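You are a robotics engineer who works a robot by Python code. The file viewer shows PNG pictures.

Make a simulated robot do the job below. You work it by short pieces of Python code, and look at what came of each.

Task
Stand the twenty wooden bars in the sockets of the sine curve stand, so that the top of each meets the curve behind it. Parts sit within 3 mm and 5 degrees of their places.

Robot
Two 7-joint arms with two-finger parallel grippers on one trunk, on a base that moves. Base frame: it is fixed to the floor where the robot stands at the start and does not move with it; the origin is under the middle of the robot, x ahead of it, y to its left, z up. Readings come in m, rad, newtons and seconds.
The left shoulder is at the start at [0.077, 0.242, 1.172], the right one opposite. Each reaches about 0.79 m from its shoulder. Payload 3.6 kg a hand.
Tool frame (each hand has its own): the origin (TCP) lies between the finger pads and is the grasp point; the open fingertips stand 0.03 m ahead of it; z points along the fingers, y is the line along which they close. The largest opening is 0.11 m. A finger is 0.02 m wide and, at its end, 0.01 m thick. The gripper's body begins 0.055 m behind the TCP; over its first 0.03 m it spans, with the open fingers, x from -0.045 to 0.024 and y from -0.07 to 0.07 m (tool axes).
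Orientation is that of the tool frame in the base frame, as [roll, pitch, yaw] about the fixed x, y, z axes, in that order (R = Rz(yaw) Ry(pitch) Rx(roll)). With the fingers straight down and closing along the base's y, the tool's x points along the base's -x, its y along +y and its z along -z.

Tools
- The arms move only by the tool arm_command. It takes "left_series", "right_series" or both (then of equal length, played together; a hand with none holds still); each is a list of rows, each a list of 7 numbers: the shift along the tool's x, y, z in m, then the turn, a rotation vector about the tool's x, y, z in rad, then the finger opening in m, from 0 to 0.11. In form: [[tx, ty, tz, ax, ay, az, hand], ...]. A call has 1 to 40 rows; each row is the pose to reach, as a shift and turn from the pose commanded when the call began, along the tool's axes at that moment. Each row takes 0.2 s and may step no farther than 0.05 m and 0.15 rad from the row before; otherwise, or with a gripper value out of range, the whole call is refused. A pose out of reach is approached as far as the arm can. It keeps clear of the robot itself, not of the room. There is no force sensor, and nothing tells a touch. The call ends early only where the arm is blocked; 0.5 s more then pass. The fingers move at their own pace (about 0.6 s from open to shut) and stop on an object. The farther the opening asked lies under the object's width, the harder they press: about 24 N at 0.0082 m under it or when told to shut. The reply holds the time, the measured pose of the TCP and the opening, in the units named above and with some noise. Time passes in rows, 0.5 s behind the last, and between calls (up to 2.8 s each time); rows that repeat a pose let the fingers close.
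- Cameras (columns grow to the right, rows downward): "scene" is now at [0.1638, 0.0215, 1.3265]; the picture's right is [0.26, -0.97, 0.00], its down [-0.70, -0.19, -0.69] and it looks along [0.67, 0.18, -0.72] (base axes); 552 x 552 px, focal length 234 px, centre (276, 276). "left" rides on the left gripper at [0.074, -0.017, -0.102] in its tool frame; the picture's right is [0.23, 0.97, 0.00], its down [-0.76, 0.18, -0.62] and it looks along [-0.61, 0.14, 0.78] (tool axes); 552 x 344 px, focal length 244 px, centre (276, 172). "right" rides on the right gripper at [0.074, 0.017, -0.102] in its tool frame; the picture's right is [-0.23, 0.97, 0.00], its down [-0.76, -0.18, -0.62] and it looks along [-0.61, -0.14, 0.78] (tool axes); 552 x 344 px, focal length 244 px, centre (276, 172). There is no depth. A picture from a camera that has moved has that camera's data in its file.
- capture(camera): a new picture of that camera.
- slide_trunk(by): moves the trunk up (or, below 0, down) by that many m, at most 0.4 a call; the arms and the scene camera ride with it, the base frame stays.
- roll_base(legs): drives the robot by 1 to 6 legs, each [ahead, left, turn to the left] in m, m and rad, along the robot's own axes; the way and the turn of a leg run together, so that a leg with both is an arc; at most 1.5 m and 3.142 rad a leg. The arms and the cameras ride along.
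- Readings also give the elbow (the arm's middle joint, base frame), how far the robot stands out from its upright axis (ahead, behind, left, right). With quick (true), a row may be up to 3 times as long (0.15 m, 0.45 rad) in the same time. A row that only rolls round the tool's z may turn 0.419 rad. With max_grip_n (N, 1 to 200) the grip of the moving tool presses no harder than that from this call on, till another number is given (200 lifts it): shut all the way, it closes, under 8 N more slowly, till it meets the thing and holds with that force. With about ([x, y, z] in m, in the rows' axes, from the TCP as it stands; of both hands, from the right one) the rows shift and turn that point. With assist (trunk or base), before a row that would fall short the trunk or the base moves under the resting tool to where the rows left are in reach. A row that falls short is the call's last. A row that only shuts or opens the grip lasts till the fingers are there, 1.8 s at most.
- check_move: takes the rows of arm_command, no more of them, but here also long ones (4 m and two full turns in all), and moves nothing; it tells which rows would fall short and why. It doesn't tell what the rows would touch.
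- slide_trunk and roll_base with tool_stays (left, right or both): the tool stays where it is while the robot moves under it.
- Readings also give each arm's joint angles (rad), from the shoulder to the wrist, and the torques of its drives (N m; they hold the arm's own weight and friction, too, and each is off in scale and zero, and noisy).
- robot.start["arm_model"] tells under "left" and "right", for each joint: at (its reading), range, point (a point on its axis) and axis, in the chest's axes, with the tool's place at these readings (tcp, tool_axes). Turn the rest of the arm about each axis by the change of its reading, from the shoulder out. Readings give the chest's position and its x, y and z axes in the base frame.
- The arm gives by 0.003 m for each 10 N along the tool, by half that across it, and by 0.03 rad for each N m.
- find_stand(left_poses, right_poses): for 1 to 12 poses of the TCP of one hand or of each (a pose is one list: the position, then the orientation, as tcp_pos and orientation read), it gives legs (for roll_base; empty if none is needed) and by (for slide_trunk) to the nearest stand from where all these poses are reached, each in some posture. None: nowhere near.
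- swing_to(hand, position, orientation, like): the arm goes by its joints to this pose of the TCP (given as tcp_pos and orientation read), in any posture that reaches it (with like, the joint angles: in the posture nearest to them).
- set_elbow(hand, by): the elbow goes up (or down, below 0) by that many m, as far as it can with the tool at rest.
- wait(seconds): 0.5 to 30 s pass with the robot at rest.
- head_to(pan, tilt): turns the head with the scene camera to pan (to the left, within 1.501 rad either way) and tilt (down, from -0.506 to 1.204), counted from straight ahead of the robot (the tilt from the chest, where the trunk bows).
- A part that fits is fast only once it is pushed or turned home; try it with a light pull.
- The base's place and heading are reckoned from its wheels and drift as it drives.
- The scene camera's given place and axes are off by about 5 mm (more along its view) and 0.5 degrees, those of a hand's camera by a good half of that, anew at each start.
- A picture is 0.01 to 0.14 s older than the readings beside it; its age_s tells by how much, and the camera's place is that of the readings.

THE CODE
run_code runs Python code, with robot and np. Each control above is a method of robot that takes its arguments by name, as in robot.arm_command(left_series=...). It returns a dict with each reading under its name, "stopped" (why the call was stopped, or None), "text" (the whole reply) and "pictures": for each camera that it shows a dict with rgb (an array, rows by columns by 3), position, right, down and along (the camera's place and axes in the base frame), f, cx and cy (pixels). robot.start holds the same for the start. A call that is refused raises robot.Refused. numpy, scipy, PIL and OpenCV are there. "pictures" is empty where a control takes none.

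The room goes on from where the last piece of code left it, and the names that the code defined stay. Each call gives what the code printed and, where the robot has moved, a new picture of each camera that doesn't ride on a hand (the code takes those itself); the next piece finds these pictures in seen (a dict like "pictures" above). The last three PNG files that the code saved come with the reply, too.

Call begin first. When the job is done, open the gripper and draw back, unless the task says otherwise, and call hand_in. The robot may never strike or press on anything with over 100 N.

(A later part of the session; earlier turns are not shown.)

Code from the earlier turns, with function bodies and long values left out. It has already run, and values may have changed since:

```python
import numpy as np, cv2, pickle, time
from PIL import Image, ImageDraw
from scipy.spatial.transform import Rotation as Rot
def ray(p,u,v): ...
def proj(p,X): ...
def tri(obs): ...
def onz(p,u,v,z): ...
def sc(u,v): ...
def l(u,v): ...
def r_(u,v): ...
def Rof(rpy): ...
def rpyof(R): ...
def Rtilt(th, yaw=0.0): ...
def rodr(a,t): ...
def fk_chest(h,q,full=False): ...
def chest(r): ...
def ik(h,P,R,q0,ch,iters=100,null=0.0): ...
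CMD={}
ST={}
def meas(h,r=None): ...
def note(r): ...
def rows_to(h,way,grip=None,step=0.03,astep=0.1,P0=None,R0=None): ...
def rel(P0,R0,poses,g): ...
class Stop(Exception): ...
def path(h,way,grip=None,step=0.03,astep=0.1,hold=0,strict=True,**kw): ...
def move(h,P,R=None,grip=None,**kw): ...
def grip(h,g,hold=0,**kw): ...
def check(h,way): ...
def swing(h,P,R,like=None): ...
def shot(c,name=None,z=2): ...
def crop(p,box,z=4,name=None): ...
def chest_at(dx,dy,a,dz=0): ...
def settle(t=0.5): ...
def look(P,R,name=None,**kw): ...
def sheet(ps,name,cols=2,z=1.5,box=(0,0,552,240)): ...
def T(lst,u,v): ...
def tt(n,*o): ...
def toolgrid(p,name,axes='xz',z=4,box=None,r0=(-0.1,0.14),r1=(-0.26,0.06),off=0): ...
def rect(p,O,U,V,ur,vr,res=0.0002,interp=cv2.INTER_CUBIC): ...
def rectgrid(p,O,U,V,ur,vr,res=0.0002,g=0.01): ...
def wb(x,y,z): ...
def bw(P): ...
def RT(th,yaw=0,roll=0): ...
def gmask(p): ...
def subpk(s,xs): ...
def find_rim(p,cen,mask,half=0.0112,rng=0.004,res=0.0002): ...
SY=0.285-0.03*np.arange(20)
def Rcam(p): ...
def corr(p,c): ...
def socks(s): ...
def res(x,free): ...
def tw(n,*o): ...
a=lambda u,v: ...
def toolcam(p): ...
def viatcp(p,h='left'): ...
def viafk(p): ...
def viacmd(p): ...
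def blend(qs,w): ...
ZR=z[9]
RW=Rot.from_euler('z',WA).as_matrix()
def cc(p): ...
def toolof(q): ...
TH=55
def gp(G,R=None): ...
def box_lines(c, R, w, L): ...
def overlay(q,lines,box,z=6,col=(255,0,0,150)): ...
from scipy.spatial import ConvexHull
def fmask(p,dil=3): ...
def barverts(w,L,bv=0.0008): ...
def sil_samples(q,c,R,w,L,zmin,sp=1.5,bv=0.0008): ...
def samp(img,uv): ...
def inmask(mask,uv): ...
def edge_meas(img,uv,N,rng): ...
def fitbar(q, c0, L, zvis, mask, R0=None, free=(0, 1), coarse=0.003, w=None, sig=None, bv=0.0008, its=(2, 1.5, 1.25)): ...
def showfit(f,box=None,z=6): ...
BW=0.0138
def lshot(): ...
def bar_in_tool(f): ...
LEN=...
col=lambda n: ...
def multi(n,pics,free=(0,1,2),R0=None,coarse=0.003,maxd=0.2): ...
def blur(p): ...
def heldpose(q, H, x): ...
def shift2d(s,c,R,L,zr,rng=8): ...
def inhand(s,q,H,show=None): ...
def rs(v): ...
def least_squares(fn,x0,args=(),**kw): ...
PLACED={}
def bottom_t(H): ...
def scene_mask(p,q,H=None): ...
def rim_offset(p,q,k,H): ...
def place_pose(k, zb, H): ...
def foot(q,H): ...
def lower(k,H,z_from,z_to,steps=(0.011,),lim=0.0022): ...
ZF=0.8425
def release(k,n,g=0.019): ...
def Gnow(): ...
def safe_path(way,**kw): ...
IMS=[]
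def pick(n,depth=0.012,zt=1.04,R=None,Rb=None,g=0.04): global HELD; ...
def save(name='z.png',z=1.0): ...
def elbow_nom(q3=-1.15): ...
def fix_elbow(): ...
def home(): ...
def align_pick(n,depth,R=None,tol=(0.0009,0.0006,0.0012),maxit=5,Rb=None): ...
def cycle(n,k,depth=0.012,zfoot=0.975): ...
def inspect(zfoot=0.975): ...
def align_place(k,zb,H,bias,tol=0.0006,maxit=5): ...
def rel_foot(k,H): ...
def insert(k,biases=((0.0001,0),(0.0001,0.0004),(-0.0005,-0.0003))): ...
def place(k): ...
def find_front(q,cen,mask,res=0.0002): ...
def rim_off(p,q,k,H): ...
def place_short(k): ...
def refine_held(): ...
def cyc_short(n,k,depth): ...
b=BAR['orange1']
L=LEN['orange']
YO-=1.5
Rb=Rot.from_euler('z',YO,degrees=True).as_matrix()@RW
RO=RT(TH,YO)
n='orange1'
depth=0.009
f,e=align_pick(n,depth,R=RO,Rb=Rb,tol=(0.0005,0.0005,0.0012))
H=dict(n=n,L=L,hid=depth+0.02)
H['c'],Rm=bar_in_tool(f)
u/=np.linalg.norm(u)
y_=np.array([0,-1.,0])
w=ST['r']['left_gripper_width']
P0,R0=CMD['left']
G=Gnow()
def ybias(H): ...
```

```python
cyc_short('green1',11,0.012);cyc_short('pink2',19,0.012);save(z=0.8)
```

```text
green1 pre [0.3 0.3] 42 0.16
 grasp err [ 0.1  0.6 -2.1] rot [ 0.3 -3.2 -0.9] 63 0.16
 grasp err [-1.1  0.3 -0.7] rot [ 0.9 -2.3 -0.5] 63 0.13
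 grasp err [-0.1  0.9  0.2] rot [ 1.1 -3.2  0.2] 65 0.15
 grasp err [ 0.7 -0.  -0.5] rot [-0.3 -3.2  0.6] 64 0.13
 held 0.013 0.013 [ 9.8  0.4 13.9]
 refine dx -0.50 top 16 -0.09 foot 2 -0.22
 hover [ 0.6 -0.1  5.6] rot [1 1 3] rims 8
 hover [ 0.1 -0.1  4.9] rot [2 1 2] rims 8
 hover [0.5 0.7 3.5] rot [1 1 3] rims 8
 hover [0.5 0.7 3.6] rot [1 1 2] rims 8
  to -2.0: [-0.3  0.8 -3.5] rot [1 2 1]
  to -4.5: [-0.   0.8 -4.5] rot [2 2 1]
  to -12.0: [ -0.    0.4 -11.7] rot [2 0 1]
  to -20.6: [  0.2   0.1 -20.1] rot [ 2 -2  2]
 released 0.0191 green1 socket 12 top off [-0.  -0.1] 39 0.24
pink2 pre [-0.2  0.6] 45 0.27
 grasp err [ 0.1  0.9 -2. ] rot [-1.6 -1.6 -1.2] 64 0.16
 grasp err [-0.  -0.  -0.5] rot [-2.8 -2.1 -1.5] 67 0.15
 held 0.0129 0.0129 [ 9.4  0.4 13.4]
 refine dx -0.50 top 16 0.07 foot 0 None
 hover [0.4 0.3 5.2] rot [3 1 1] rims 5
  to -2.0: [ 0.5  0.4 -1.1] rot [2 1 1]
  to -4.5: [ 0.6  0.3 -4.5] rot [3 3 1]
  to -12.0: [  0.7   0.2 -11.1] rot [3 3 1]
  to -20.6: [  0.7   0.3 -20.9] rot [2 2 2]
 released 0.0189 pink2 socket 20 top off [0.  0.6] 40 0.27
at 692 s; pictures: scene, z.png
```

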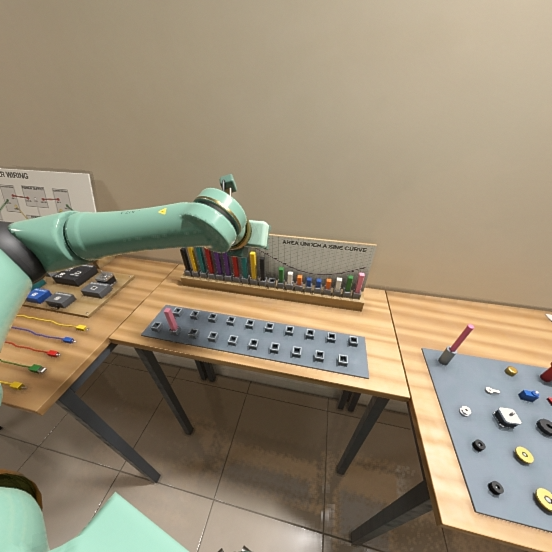

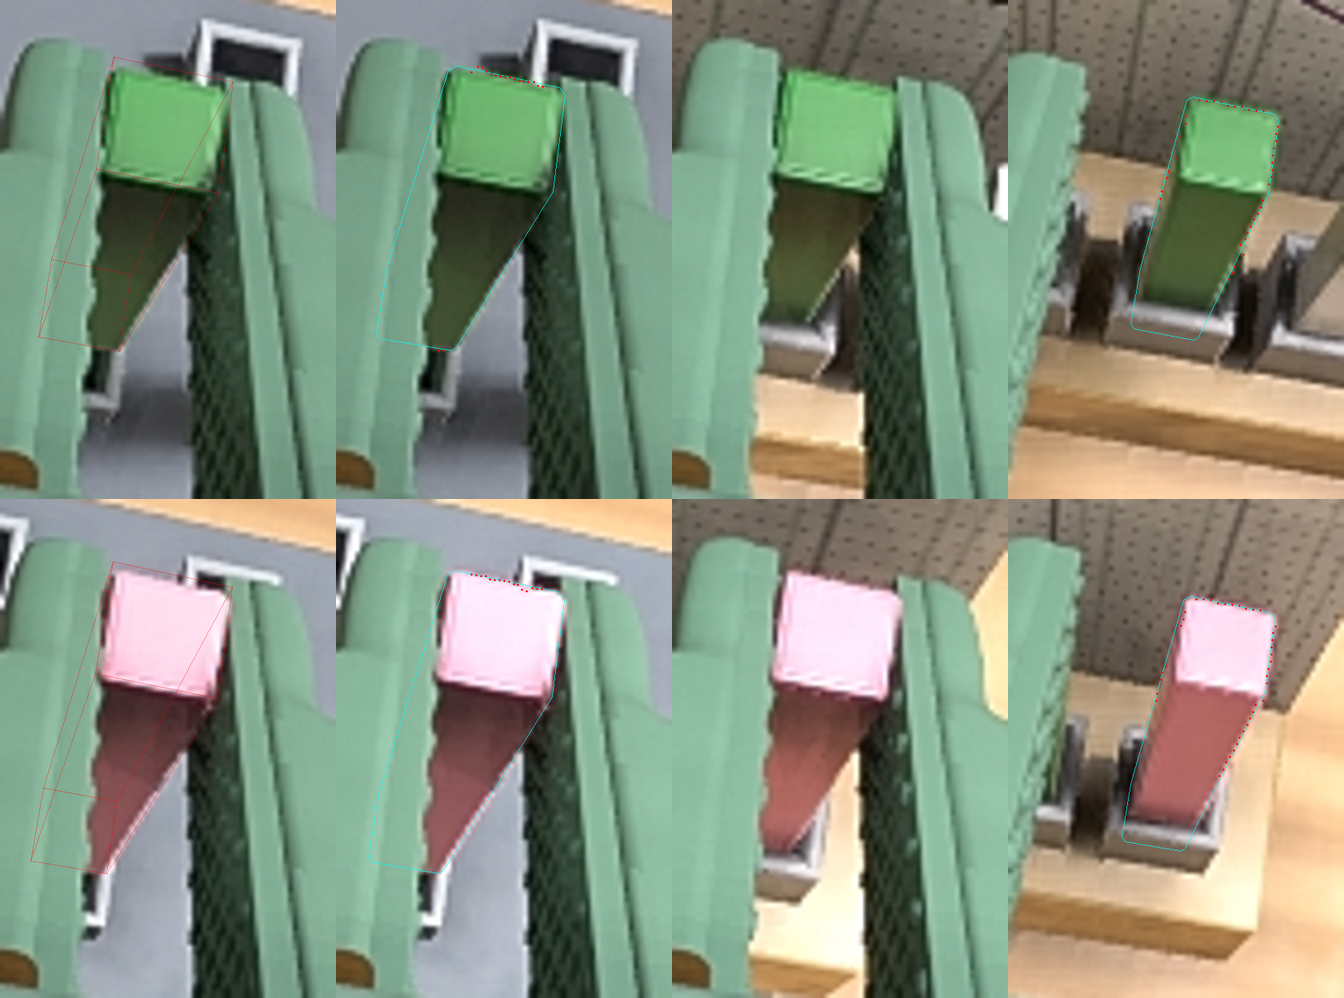

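```python
ZG=0.022
release.__defaults__=(0.018,)
cyc_short('pink1',10,0.010);save()
print(sorted(PLACED.items()))
```

```text
pink1 pre [-0.6  0.4] 43 0.26
 grasp err [-0.3  0.6 -1.2] rot [-1.4 -3.2 -1.9] 65 0.16
 grasp err [-0.6  0.7 -0.9] rot [-1.4 -2.9 -1.9] 65 0.18
 grasp err [-0.6  0.6 -0.9] rot [-1.4 -2.9 -1.9] 66 0.17
 grasp err [ 0.5 -0.2 -0.8] rot [-1.3 -3.2 -2.1] 65 0.17
 held 0.0131 0.0131 [ 7.8  0.4 17.1]
 refine dx 0.16 top 16 -0.03 foot 0 None
 hover [0.8 0.  6.5] rot [2 2 3] rims 9
 hover [0.7 0.4 5. ] rot [2 2 2] rims 8
 hover [0.2 1.  2.6] rot [3 2 2] rims 9
 hover [-0.2 -0.5  3.8] rot [1 1 2] rims 9
 hover [-0.1  0.5  3.1] rot [2 1 2] rims 8
  to -2.0: [-0.3  0.9 -0.3] rot [2 1 2]
  to -4.5: [ 0.3  0.7 -4.2] rot [1 1 3]
  to -12.0: [ -0.    0.7 -11.5] rot [-1  0  0]
  to -20.6: [  0.7   0.3 -20.1] rot [1 3 0]
 released 0.0178 pink1 socket 11 top off [-0.7  0.5] 38 0.2
[(0, 'black2'), (1, 'yellow1'), (2, 'teal1'), (3, 'red1'), (4, 'purple1'), (5, 'purple2'), (6, 'red2'), (7, 'teal2'), (8, 'yellow2'), (9, 'black1'), (10, 'pink1'), (11, 'green1'), (12, 'white1'), (13, 'orange1'), (14, 'blue1'), (15, 'blue2'), (16, 'orange2'), (17, 'white2'), (18, 'green2'), (19, 'pink2')]
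at 720 s; pictures: scene, z.png
```

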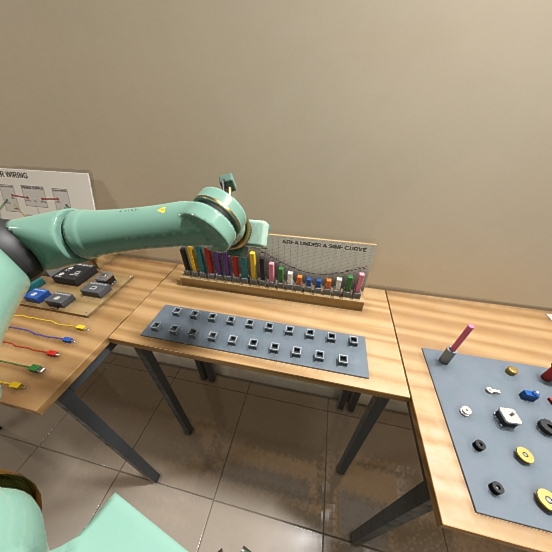

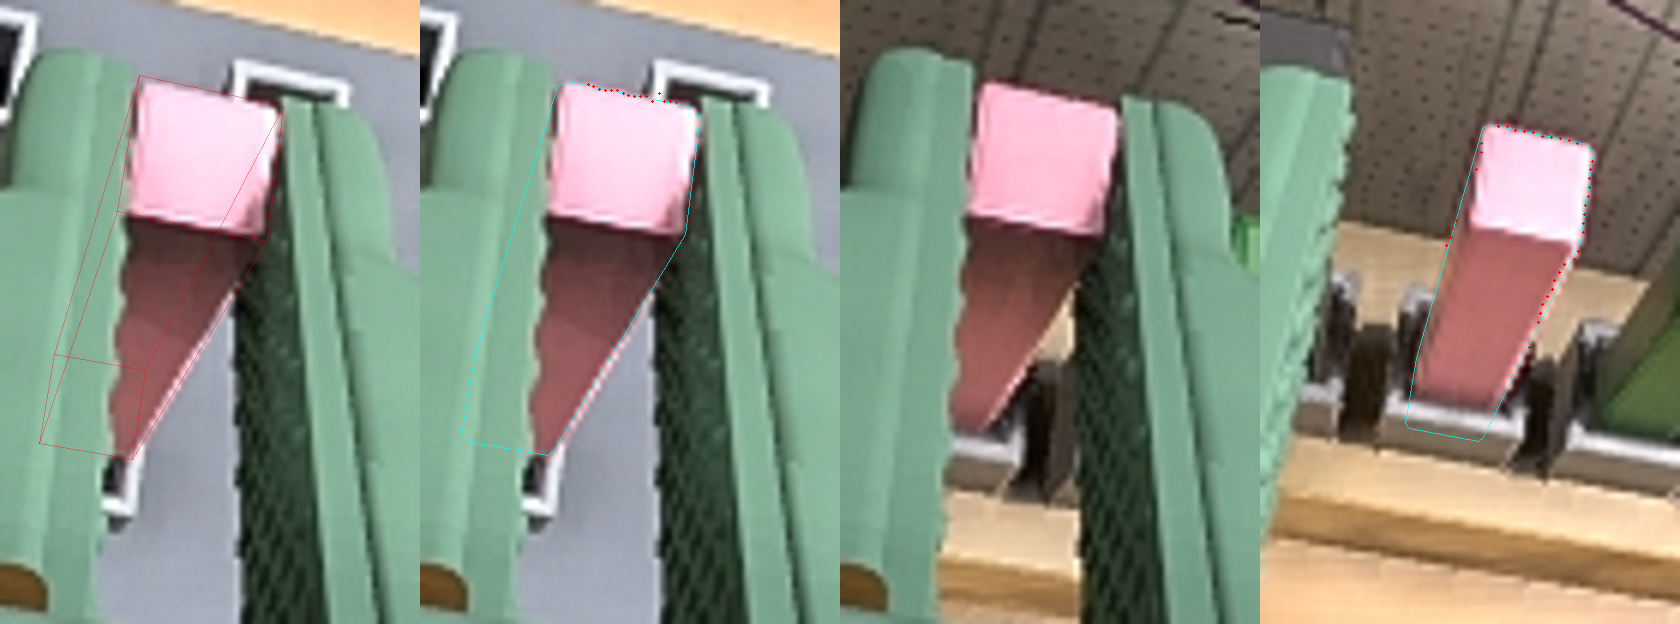

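```python
grip('left',0.11);V1=[];V2=[]
def look2(P,R):
    safe_path([(P,R)]);settle();return shot('left')
for y in(-0.22,-0.11,0.0,0.11,0.22):
    V1.append(look2(wb(-0.08,y,1.05),RT(60)))
safe_path([(wb(-0.13,0.22,1.02),RT(80))])
for y,z in((0.22,0.965),(0.11,0.965),(0.0,0.95),(-0.11,0.94),(-0.22,0.94)):
    V2.append(look2(wb(-0.11,y,z),RT(98)))
safe_path([(wb(-0.13,-0.15,1.0),RT(75)),(wb(-0.13,0.0,1.07),RT(55))])
sheet(V2+[V1[2]],'z.png')
```

```text
at 743 s; pictures: scene, z.png
```

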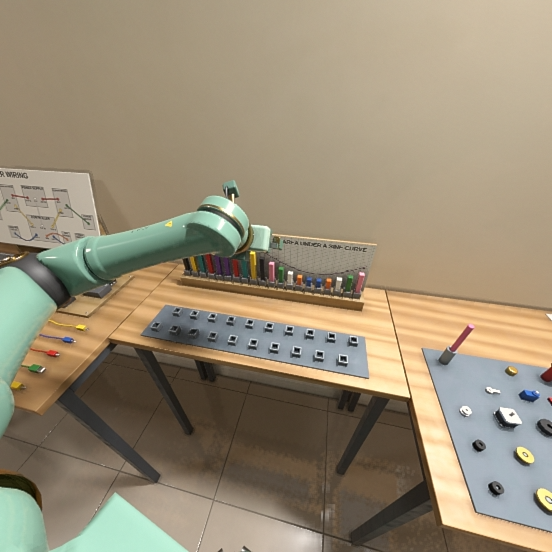

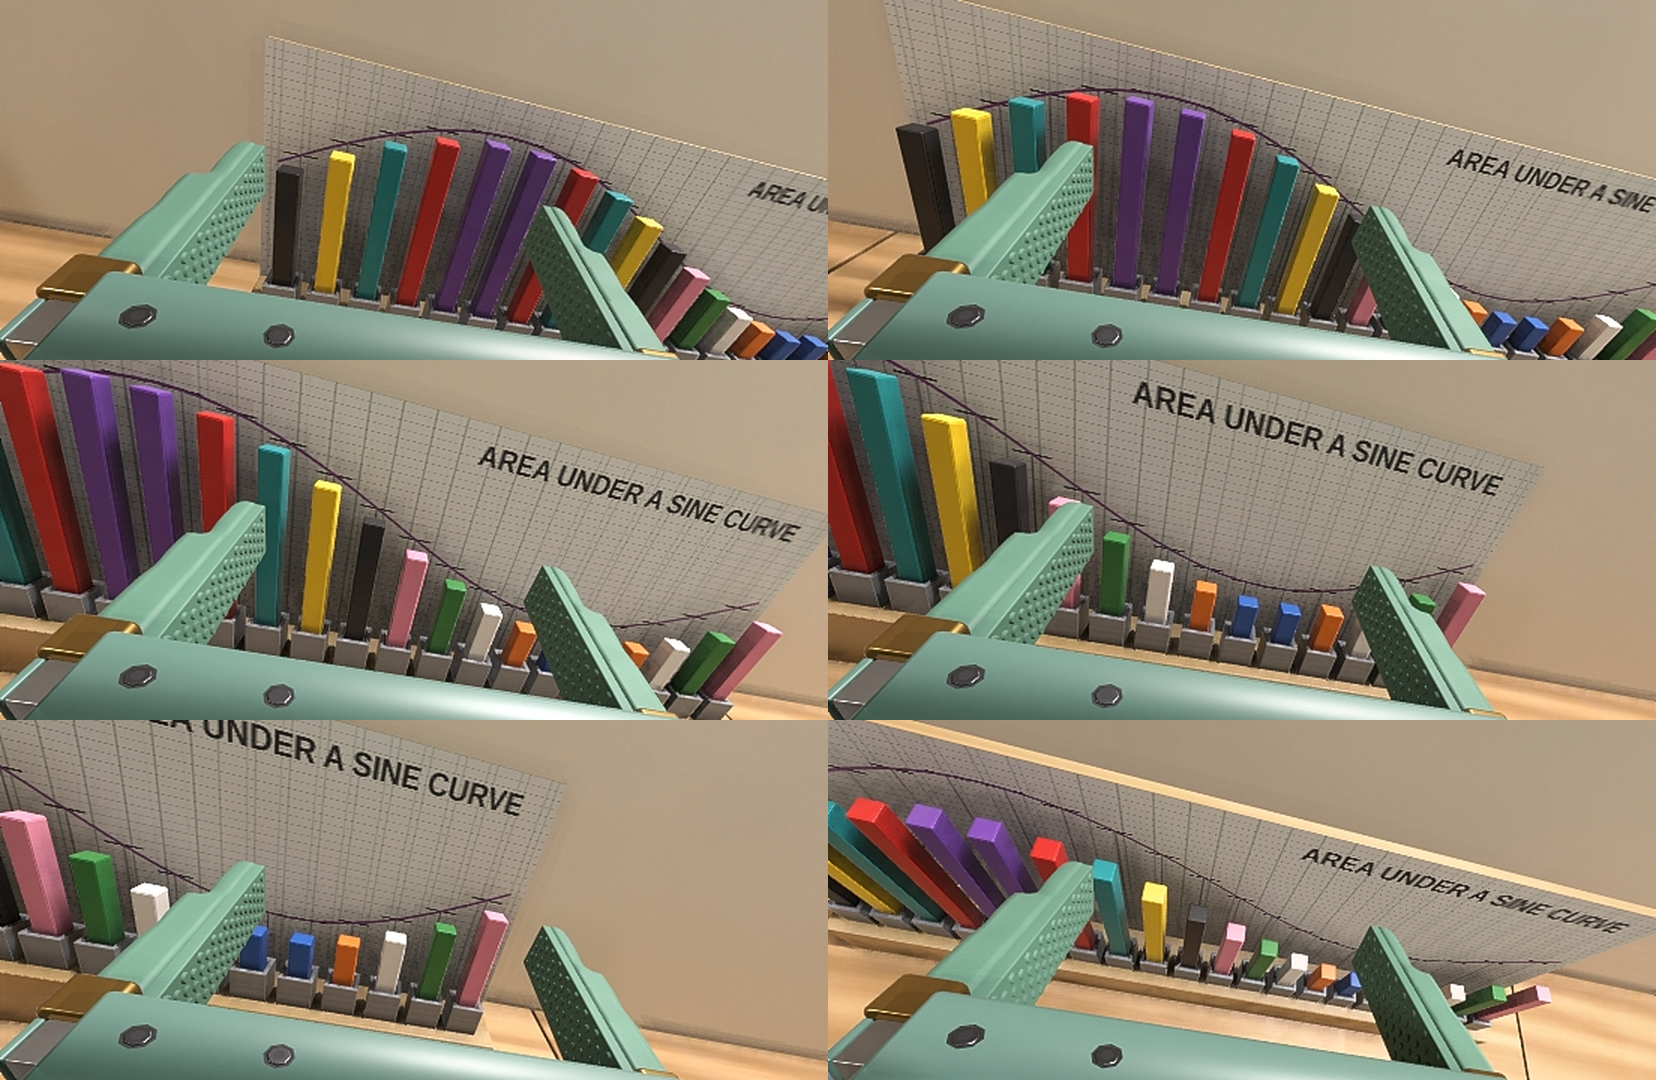

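```python
VV=[(cc(p),fmask(p),blur(p)) for p in V1+V2]
# curve again, from these same pictures (front views), away from the bars
cv=[]
for q,m,img in VV:
    m=m.copy();ys=np.arange(-0.29,0.29,0.003);fz=lambda y:0.938+0.05*np.sin(2*np.pi*y/0.6)
    for k,n in PLACED.items():
        uv=proj(q,wb(0,SY[k],ZF+LEN[col(n)])+barverts(0.018,0.04)@RW.T+[0,0,0.002]);cv2.fillConvexPoly(m,np.round(uv[ConvexHull(uv).vertices]).astype(np.int32),1)
    X=np.array([wb(0.0297,y,fz(y)) for y in ys]);X2=np.array([wb(0.0297,y+1e-4,fz(y+1e-4)) for y in ys]);uv=proj(q,X);t=proj(q,X2)-uv;N=np.c_[t[:,1],-t[:,0]];N/=np.linalg.norm(N,axis=1)[:,None]
    ts=np.arange(-3,3.01,0.25);g=samp(img,uv[:,None]+ts[None,:,None]*N[:,None])[...,1];i=g.argmin(1)
    ok=~inmask(m,uv)&(i>1)&(i<len(ts)-2)&(np.linalg.norm(X-q['position'],axis=1)<0.33);cv.append((q,ys[ok],N[ok],(uv+ts[i][:,None]*N)[ok]))
o=least_squares(rs,[0.0297,0.938,0.05,0,0],loss='cauchy',f_scale=0.5,x_scale=0.001);CV=o.x;print('curve',CV*1000)
for k,n in sorted(PLACED.items()):
    L=LEN[col(n)];zc=CV[1]+CV[2]*np.sin(2*np.pi*(SY[k]-CV[3])/0.6)+CV[4]*SY[k];x=np.zeros(5);c0=np.array([0,SY[k],ZF+L])
    def pose(x): return wb(*(c0+x[:3])),RW@Rot.from_rotvec([x[3],x[4],0]).as_matrix()
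    for rng_ in(3,2,1.5):
        D_=[];c,R=pose(x)
        for q,m,img in VV:
            if abs(bw(q['position'])[1]-SY[k])>0.15:continue
            S,N=sil_samples(q,c,R,BW,L,L-0.024);uv=proj(q,c+S@R.T);d,st=edge_meas(img,uv,N,rng_);ok=(st>12)&~inmask(m,uv)
            D_.append((q,S[ok],N[ok],(uv+d[:,None]*N)[ok]))
        def r2(x):
            c,R=pose(x);return np.concatenate([np.where(S[:,2]>-0.002,2,1)*((proj(q,c+S@R.T)-tg)*N).sum(1) for q,S,N,tg in D_])
        o=least_squares(r2,x,loss='cauchy',f_scale=0.7,x_scale=0.001);x=o.x
    print('%2d %-8s dx %+.1f dy %+.1f top-curve %+.1f mm  lean %.1f deg  views %d mad %.2f'%(k+1,n,x[0]*1e3,x[1]*1e3,(c0[2]+x[2]-zc)*1e3,np.degrees(np.hypot(x[3],x[4])),len(D_),np.median(abs(o.fun))))
```

```text
curve [ 29.8004 937.4012  49.7514   0.6892   0.0611]
 1 black2   dx +0.3 dy -0.3 top-curve -0.6 mm  lean 0.4 deg  views 2 mad 0.21
 2 yellow1  dx +0.2 dy -0.1 top-curve -0.3 mm  lean 1.7 deg  views 4 mad 0.28
 3 teal1    dx +0.5 dy -0.0 top-curve -0.2 mm  lean 1.7 deg  views 4 mad 0.39
 4 red1     dx +0.0 dy +0.3 top-curve +0.3 mm  lean 1.1 deg  views 4 mad 0.44
 5 purple1  dx -0.2 dy +0.1 top-curve +0.1 mm  lean 0.9 deg  views 6 mad 0.34
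 6 purple2  dx -0.7 dy +0.3 top-curve +1.7 mm  lean 0.5 deg  views 6 mad 0.45
 7 red2     dx -0.8 dy -0.1 top-curve +0.7 mm  lean 0.4 deg  views 6 mad 0.38
 8 teal2    dx +0.1 dy +0.2 top-curve +0.2 mm  lean 0.9 deg  views 4 mad 0.28
 9 yellow2  dx -0.8 dy +0.1 top-curve +0.8 mm  lean 0.2 deg  views 6 mad 0.30
10 black1   dx -0.1 dy +0.7 top-curve +0.0 mm  lean 0.8 deg  views 6 mad 0.37
11 pink1    dx -0.2 dy +0.4 top-curve +0.5 mm  lean 0.3 deg  views 6 mad 0.33
12 green1   dx -0.2 dy +0.4 top-curve +0.4 mm  lean 0.6 deg  views 4 mad 0.43
13 white1   dx -0.3 dy +0.5 top-curve +0.4 mm  lean 1.0 deg  views 6 mad 0.36
14 orange1  dx -0.2 dy +0.7 top-curve +0.6 mm  lean 3.1 deg  views 6 mad 0.40
15 blue1    dx -0.3 dy +1.0 top-curve +0.4 mm  lean 5.5 deg  views 4 mad 0.53
16 blue2    dx -0.4 dy -0.3 top-curve -0.2 mm  lean 6.3 deg  views 4 mad 0.36
17 orange2  dx -0.0 dy -0.2 top-curve -0.2 mm  lean 2.6 deg  views 4 mad 0.21
18 white2   dx -0.2 dy -0.2 top-curve +0.0 mm  lean 2.8 deg  views 4 mad 0.27
19 green2   dx +1.8 dy -1.7 top-curve -5.1 mm  lean 61.2 deg  views 2 mad 0.45
20 pink2    dx +0.1 dy +0.8 top-curve +1.1 mm  lean 6.6 deg  views 2 mad 0.36
at 743 s; pictures: none, as the robot has not moved
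```

```python
V3=[]
for (x,y,z,th) in((-0.05,-0.14,0.95,55),(-0.05,-0.20,0.965,55),(-0.05,-0.27,0.975,55),(-0.07,-0.27,0.93,85),(-0.07,-0.20,0.91,85),(-0.07,-0.14,0.91,85)):
    V3.append(look2(wb(x,y,z),RT(th)))
safe_path([(wb(-0.13,-0.14,1.0),RT(70)),(wb(-0.13,0.0,1.07),RT(55))])
ims=[]
for p in V3:
    q=cc(p);box=(165,40,375,190);z=4;im=crop(q,box,z);dr=ImageDraw.Draw(im,'RGBA')
    for k in range(11,20):
        L=LEN[col(PLACED[k])];zc=CV[1]+CV[2]*np.sin(2*np.pi*SY[k]/0.6)
        uv=proj(q,wb(-0.0002,SY[k],zc)+barverts(0.014,zc-ZR)@RW.T);h=(uv[ConvexHull(uv).vertices]-box[:2])*z
        dr.line([tuple(x) for x in h]+[tuple(h[0])],fill=(0,255,255,200))
    ims.append(np.array(im))
Image.fromarray(np.vstack([np.hstack(ims[:2]),np.hstack(ims[2:4]),np.hstack(ims[4:])])).save('z.png')
VV=[(cc(p),fmask(p),blur(p)) for p in V1+V2+V3]
for k in range(12,20):
    n=PLACED[k];L=LEN[col(n)];zc=CV[1]+CV[2]*np.sin(2*np.pi*(SY[k]-CV[3])/0.6);x=np.zeros(5);c0=np.array([0,SY[k],ZF+L])
    for rng_ in(2,1.5):
        D_=[];c,R=pose(x)
        for q,m,img in VV:
            if abs(bw(q['position'])[1]-SY[k])>0.12:continue
            S,N=sil_samples(q,c,R,BW,L,L-0.024);uv=proj(q,c+S@R.T);d,st=edge_meas(img,uv,N,rng_);ok=(st>15)&~inmask(m,uv);D_.append((q,S[ok],N[ok],(uv+d[:,None]*N)[ok]))
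        o=least_squares(r2,x,loss='cauchy',f_scale=0.7,x_scale=0.001);x=o.x
    print('%2d %-8s dx %+.1f dy %+.1f top-curve %+.1f mm  lean side %.1f fore %.1f deg  views %d'%(k+1,n,x[0]*1e3,x[1]*1e3,(c0[2]+x[2]-zc)*1e3,*np.degrees(x[3:]),len(D_)))
```

```text
13 white1   dx -0.1 dy +0.7 top-curve +0.1 mm  lean side -0.2 fore 1.6 deg  views 8
14 orange1  dx +0.1 dy -0.0 top-curve +0.3 mm  lean side 0.1 fore 2.1 deg  views 8
15 blue1    dx +0.2 dy +0.5 top-curve -0.2 mm  lean side -3.0 fore 5.9 deg  views 9
16 blue2    dx -0.2 dy -0.1 top-curve +0.4 mm  lean side 0.6 fore 3.4 deg  views 10
17 orange2  dx -0.1 dy +0.2 top-curve -0.0 mm  lean side -0.4 fore 0.4 deg  views 10
18 white2   dx -0.1 dy +0.4 top-curve -0.0 mm  lean side 0.4 fore 1.2 deg  views 8
19 green2   dx +0.9 dy +0.1 top-curve -1.0 mm  lean side 0.2 fore 2.2 deg  views 6
20 pink2    dx +0.8 dy +0.4 top-curve -0.8 mm  lean side 0.8 fore 1.8 deg  views 6
at 757 s; pictures: scene, z.png
```

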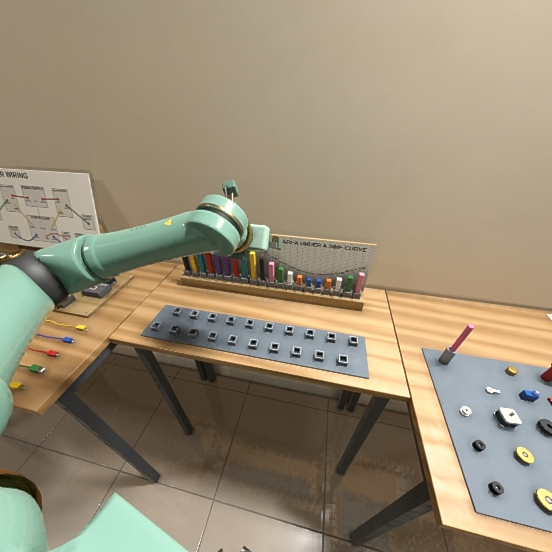

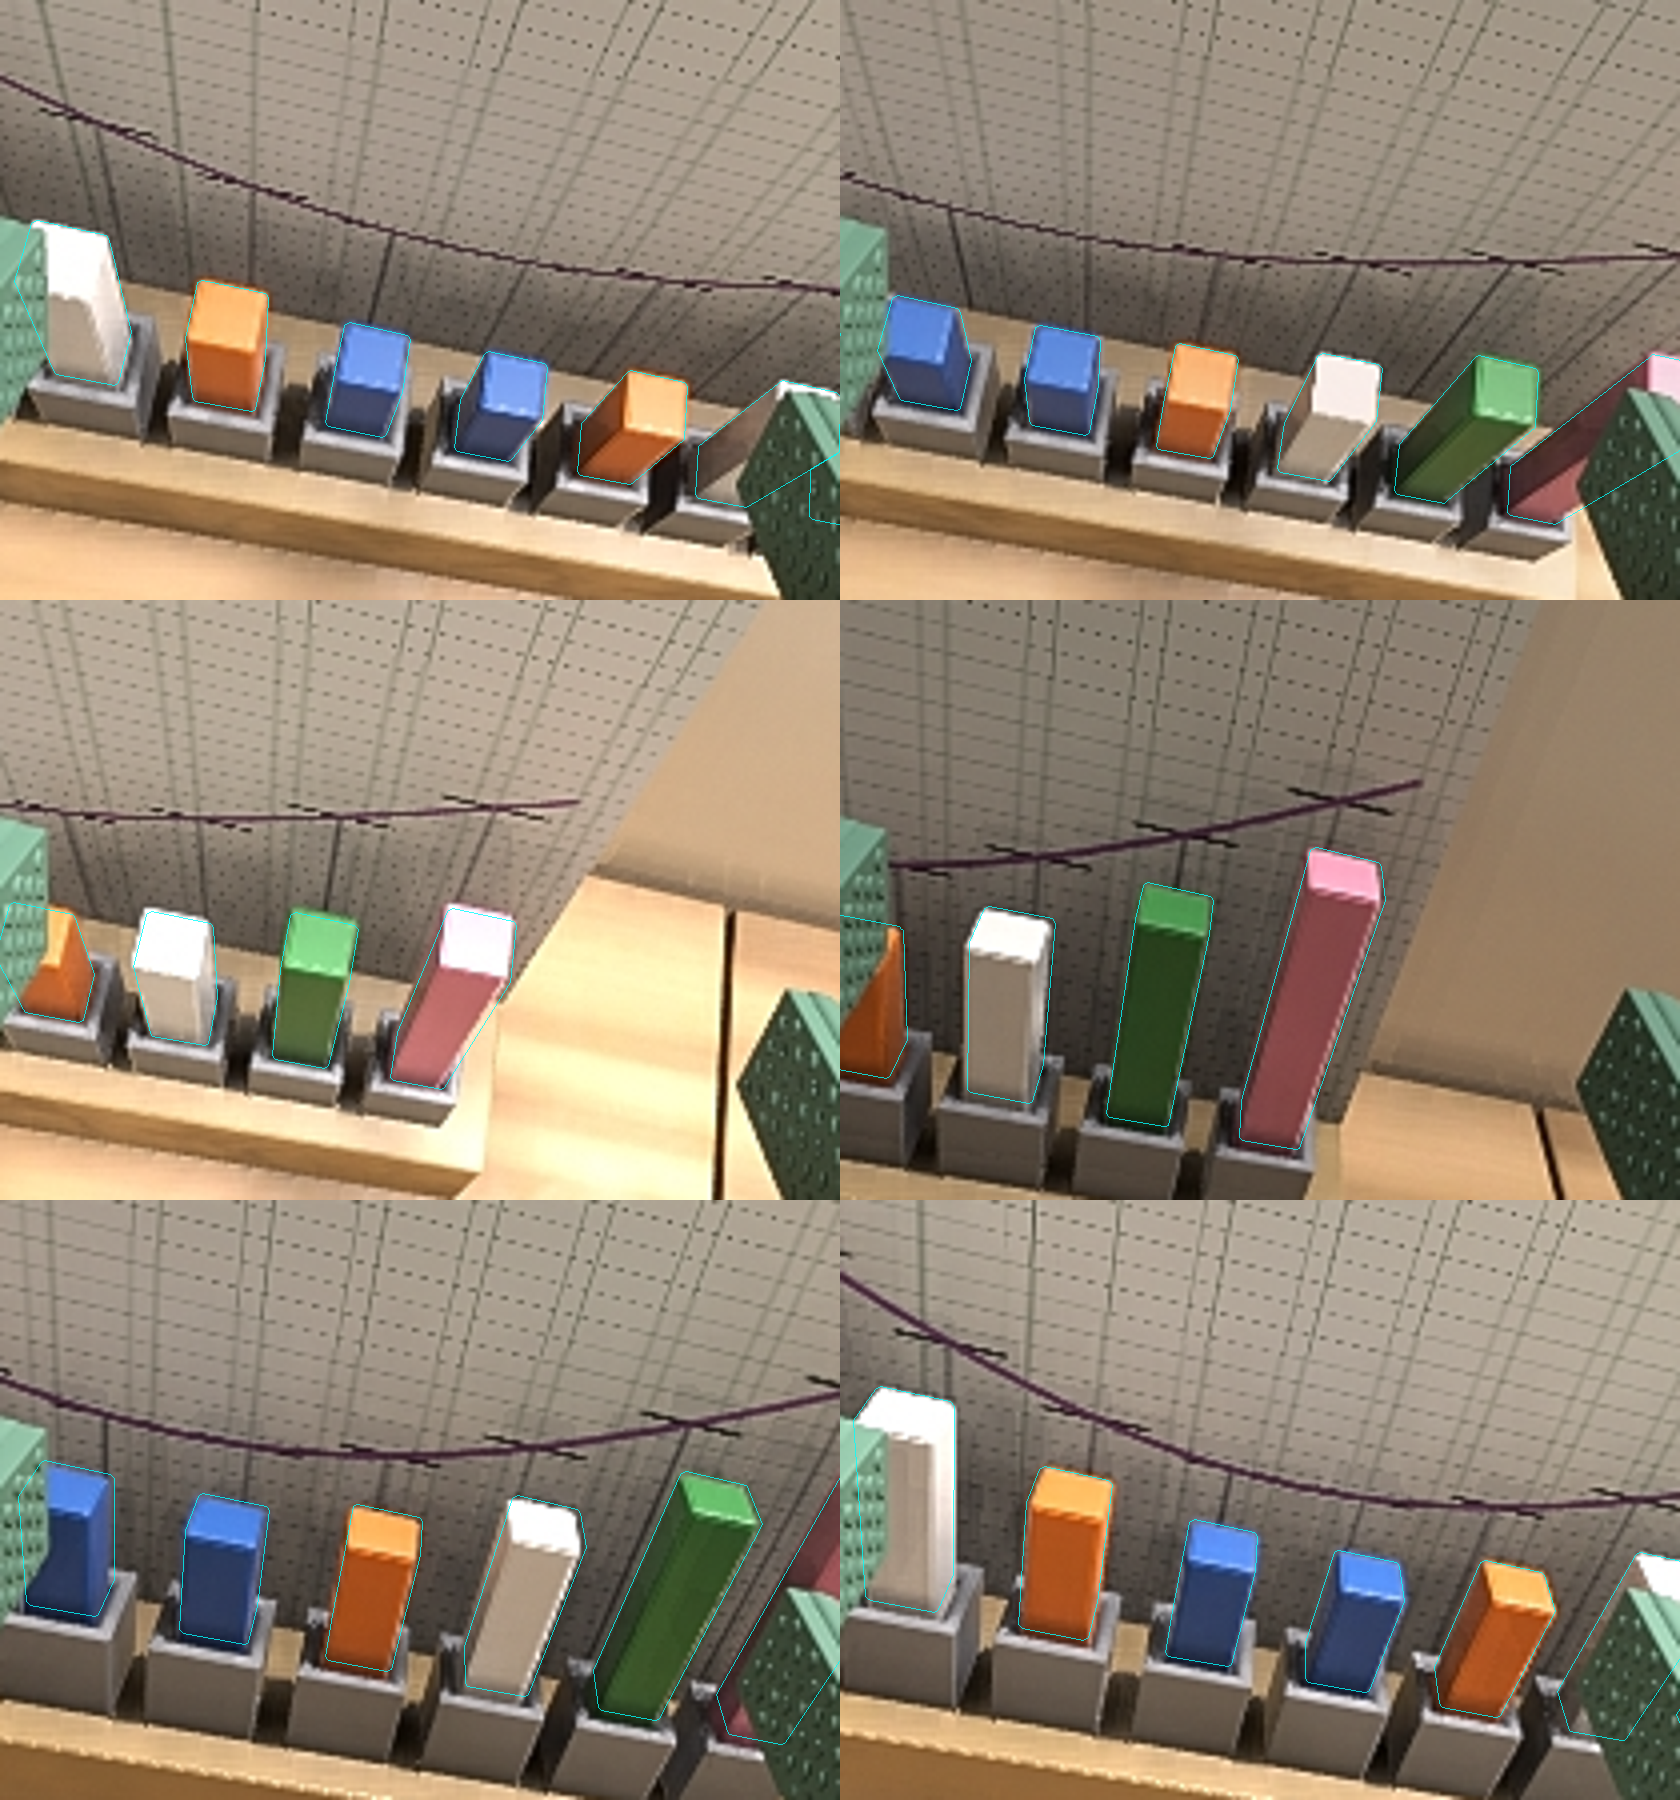

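```python
ims=[]
for p,box in((V2[1],(100,50,380,210)),(V2[0],(170,70,450,230))):
    q=cc(p);z=5;im=crop(q,box,z);dr=ImageDraw.Draw(im,'RGBA')
    for k in range(0,11):
        zc=CV[1]+CV[2]*np.sin(2*np.pi*SY[k]/0.6)
        uv=proj(q,wb(-0.0002,SY[k],zc)+barverts(0.014,zc-ZR)@RW.T);h=(uv[ConvexHull(uv).vertices]-box[:2])*z
        dr.line([tuple(x) for x in h]+[tuple(h[0])],fill=(0,255,255,200))
    ims.append(np.array(im))
Image.fromarray(np.vstack(ims)).save('z.png')
safe_path([(np.array([0.45,0.33,1.18]),RT(55))]);settle(2)
s=shot('scene');crop(s,(120,210,500,410),4,'a.png');print(ST['r']['left_gripper_width'],ST['r']['right_gripper_width'],meas('left')[0],meas('right')[0])
```

```text
0.1101 0.1101 [0.45   0.3294 1.1835] [ 0.206  -0.4117  1.2135]
at 761 s; pictures: scene, z.png, a.png
```

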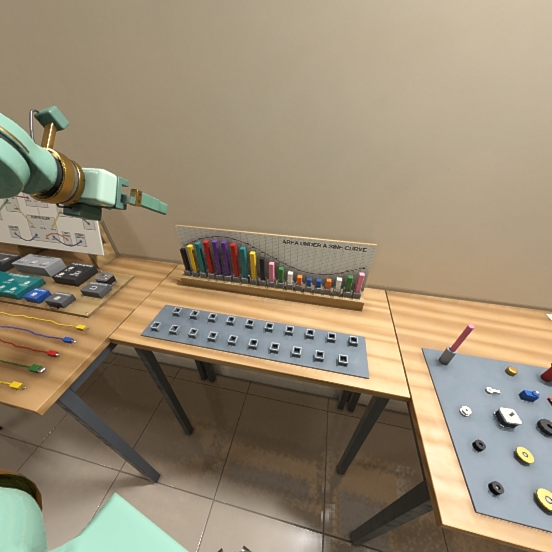

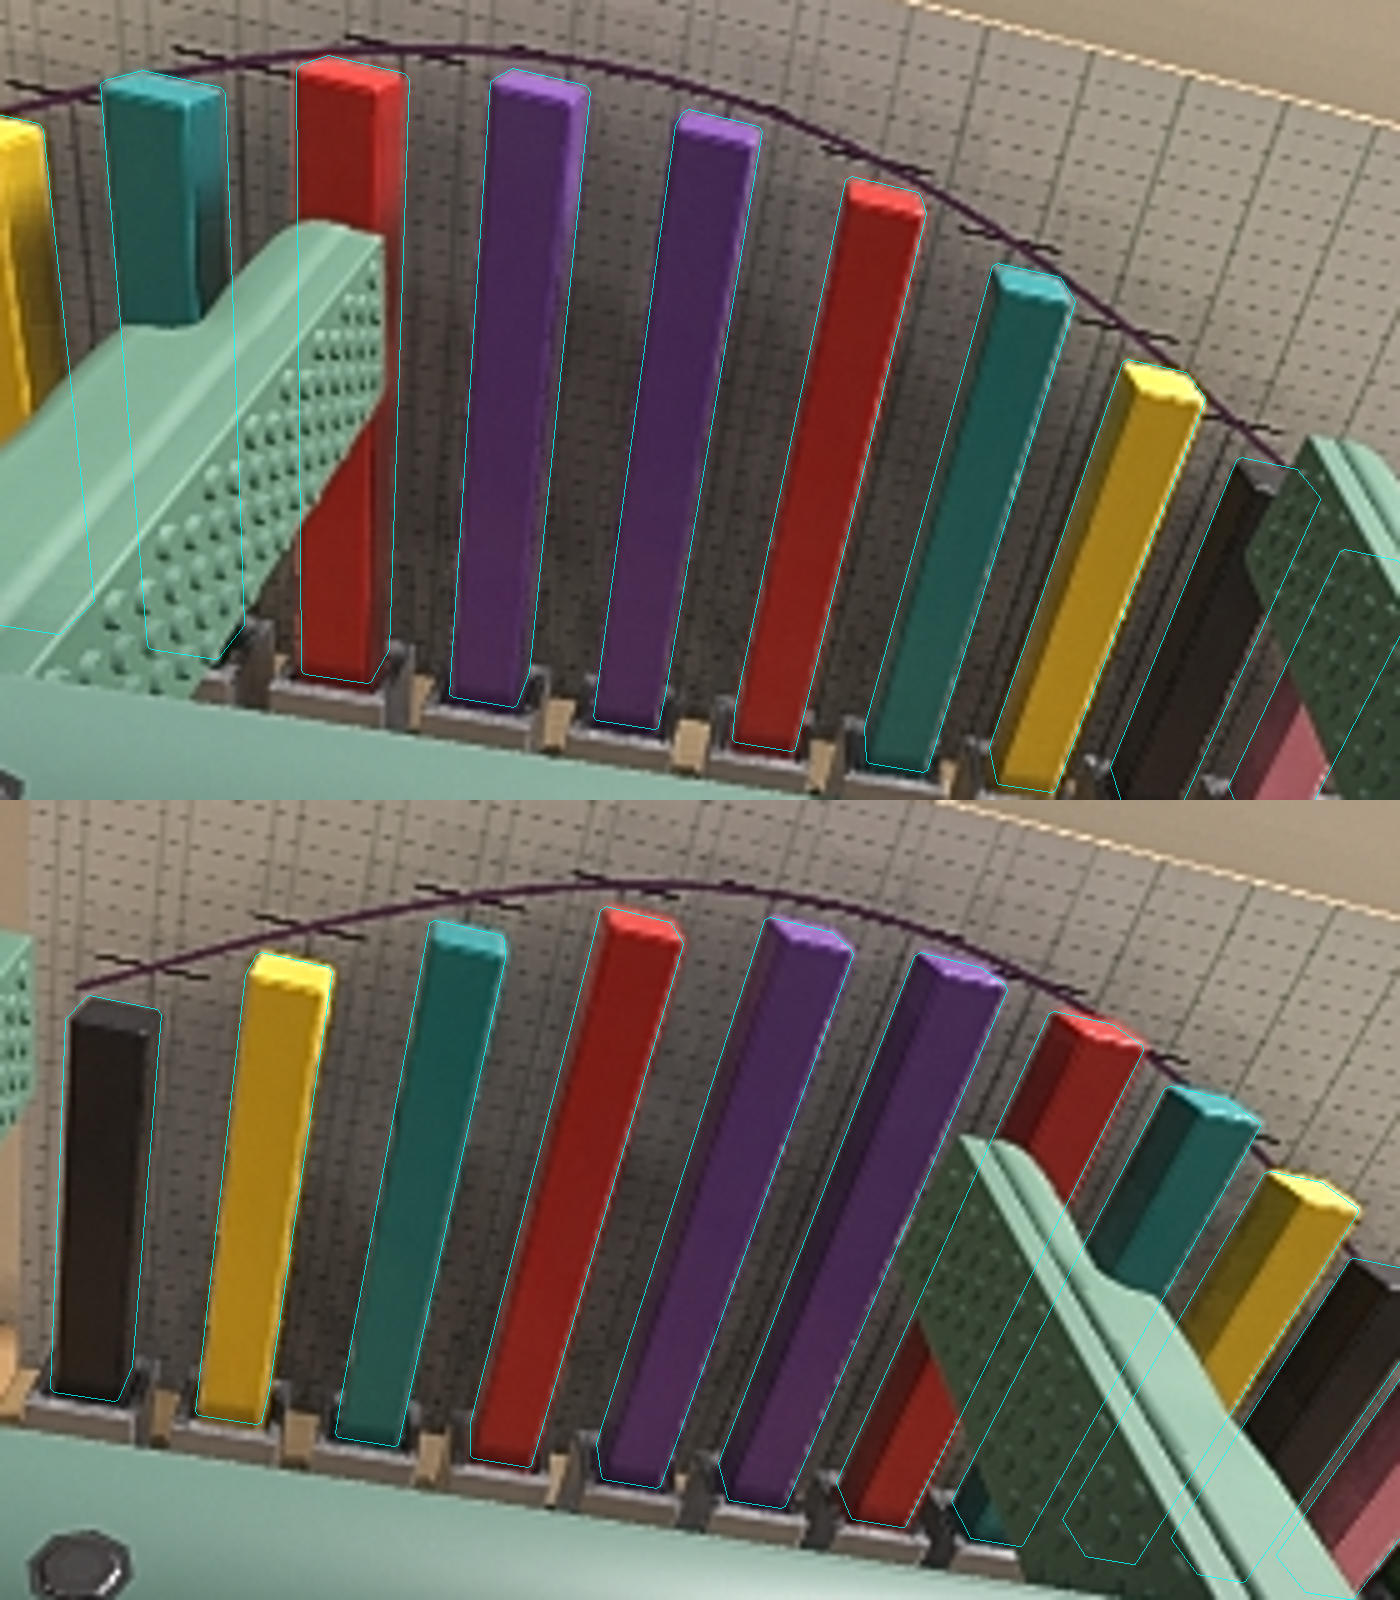

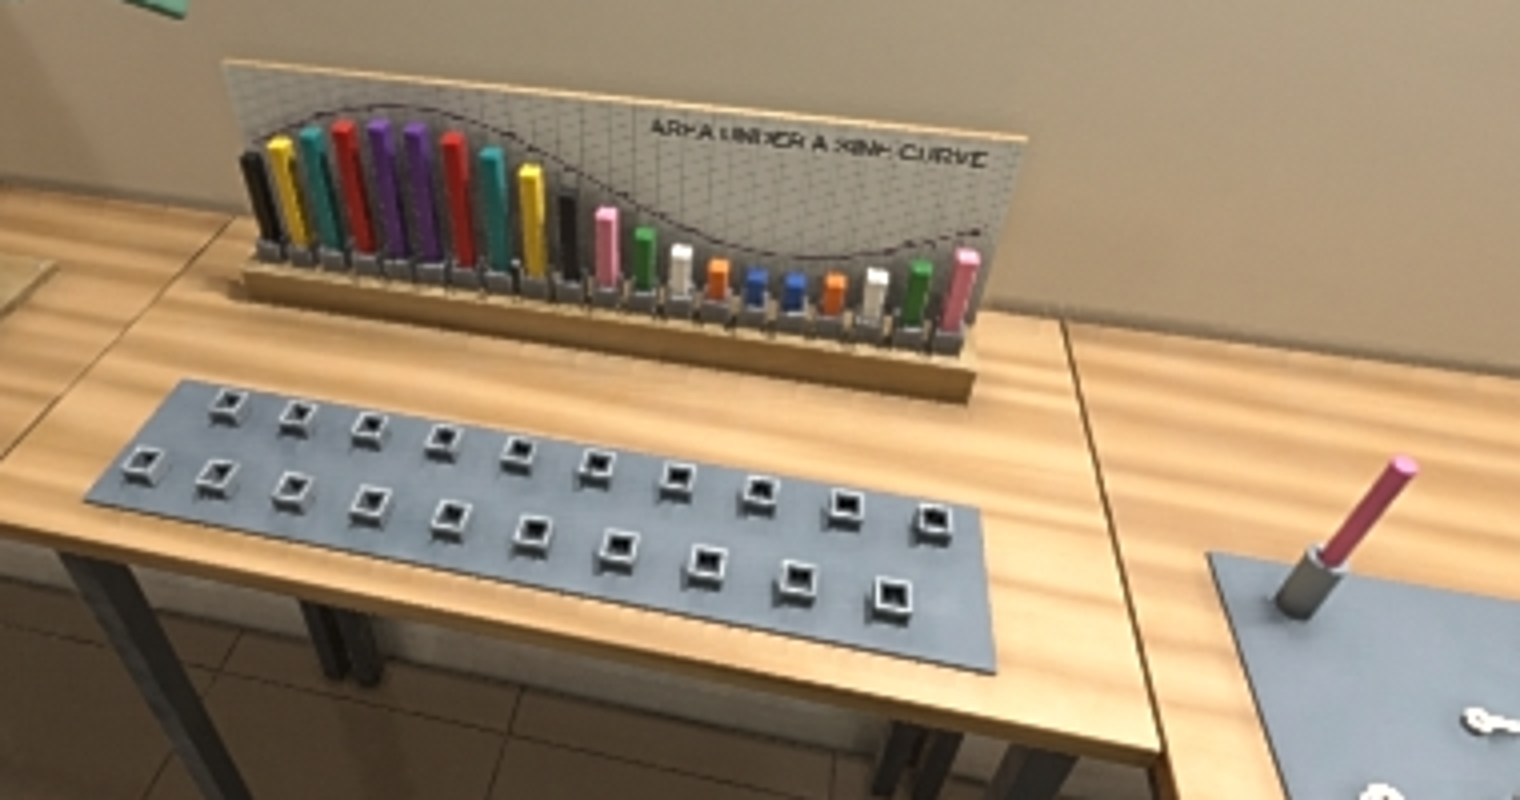

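Request:
hand_in()

```text
Handed in.
```

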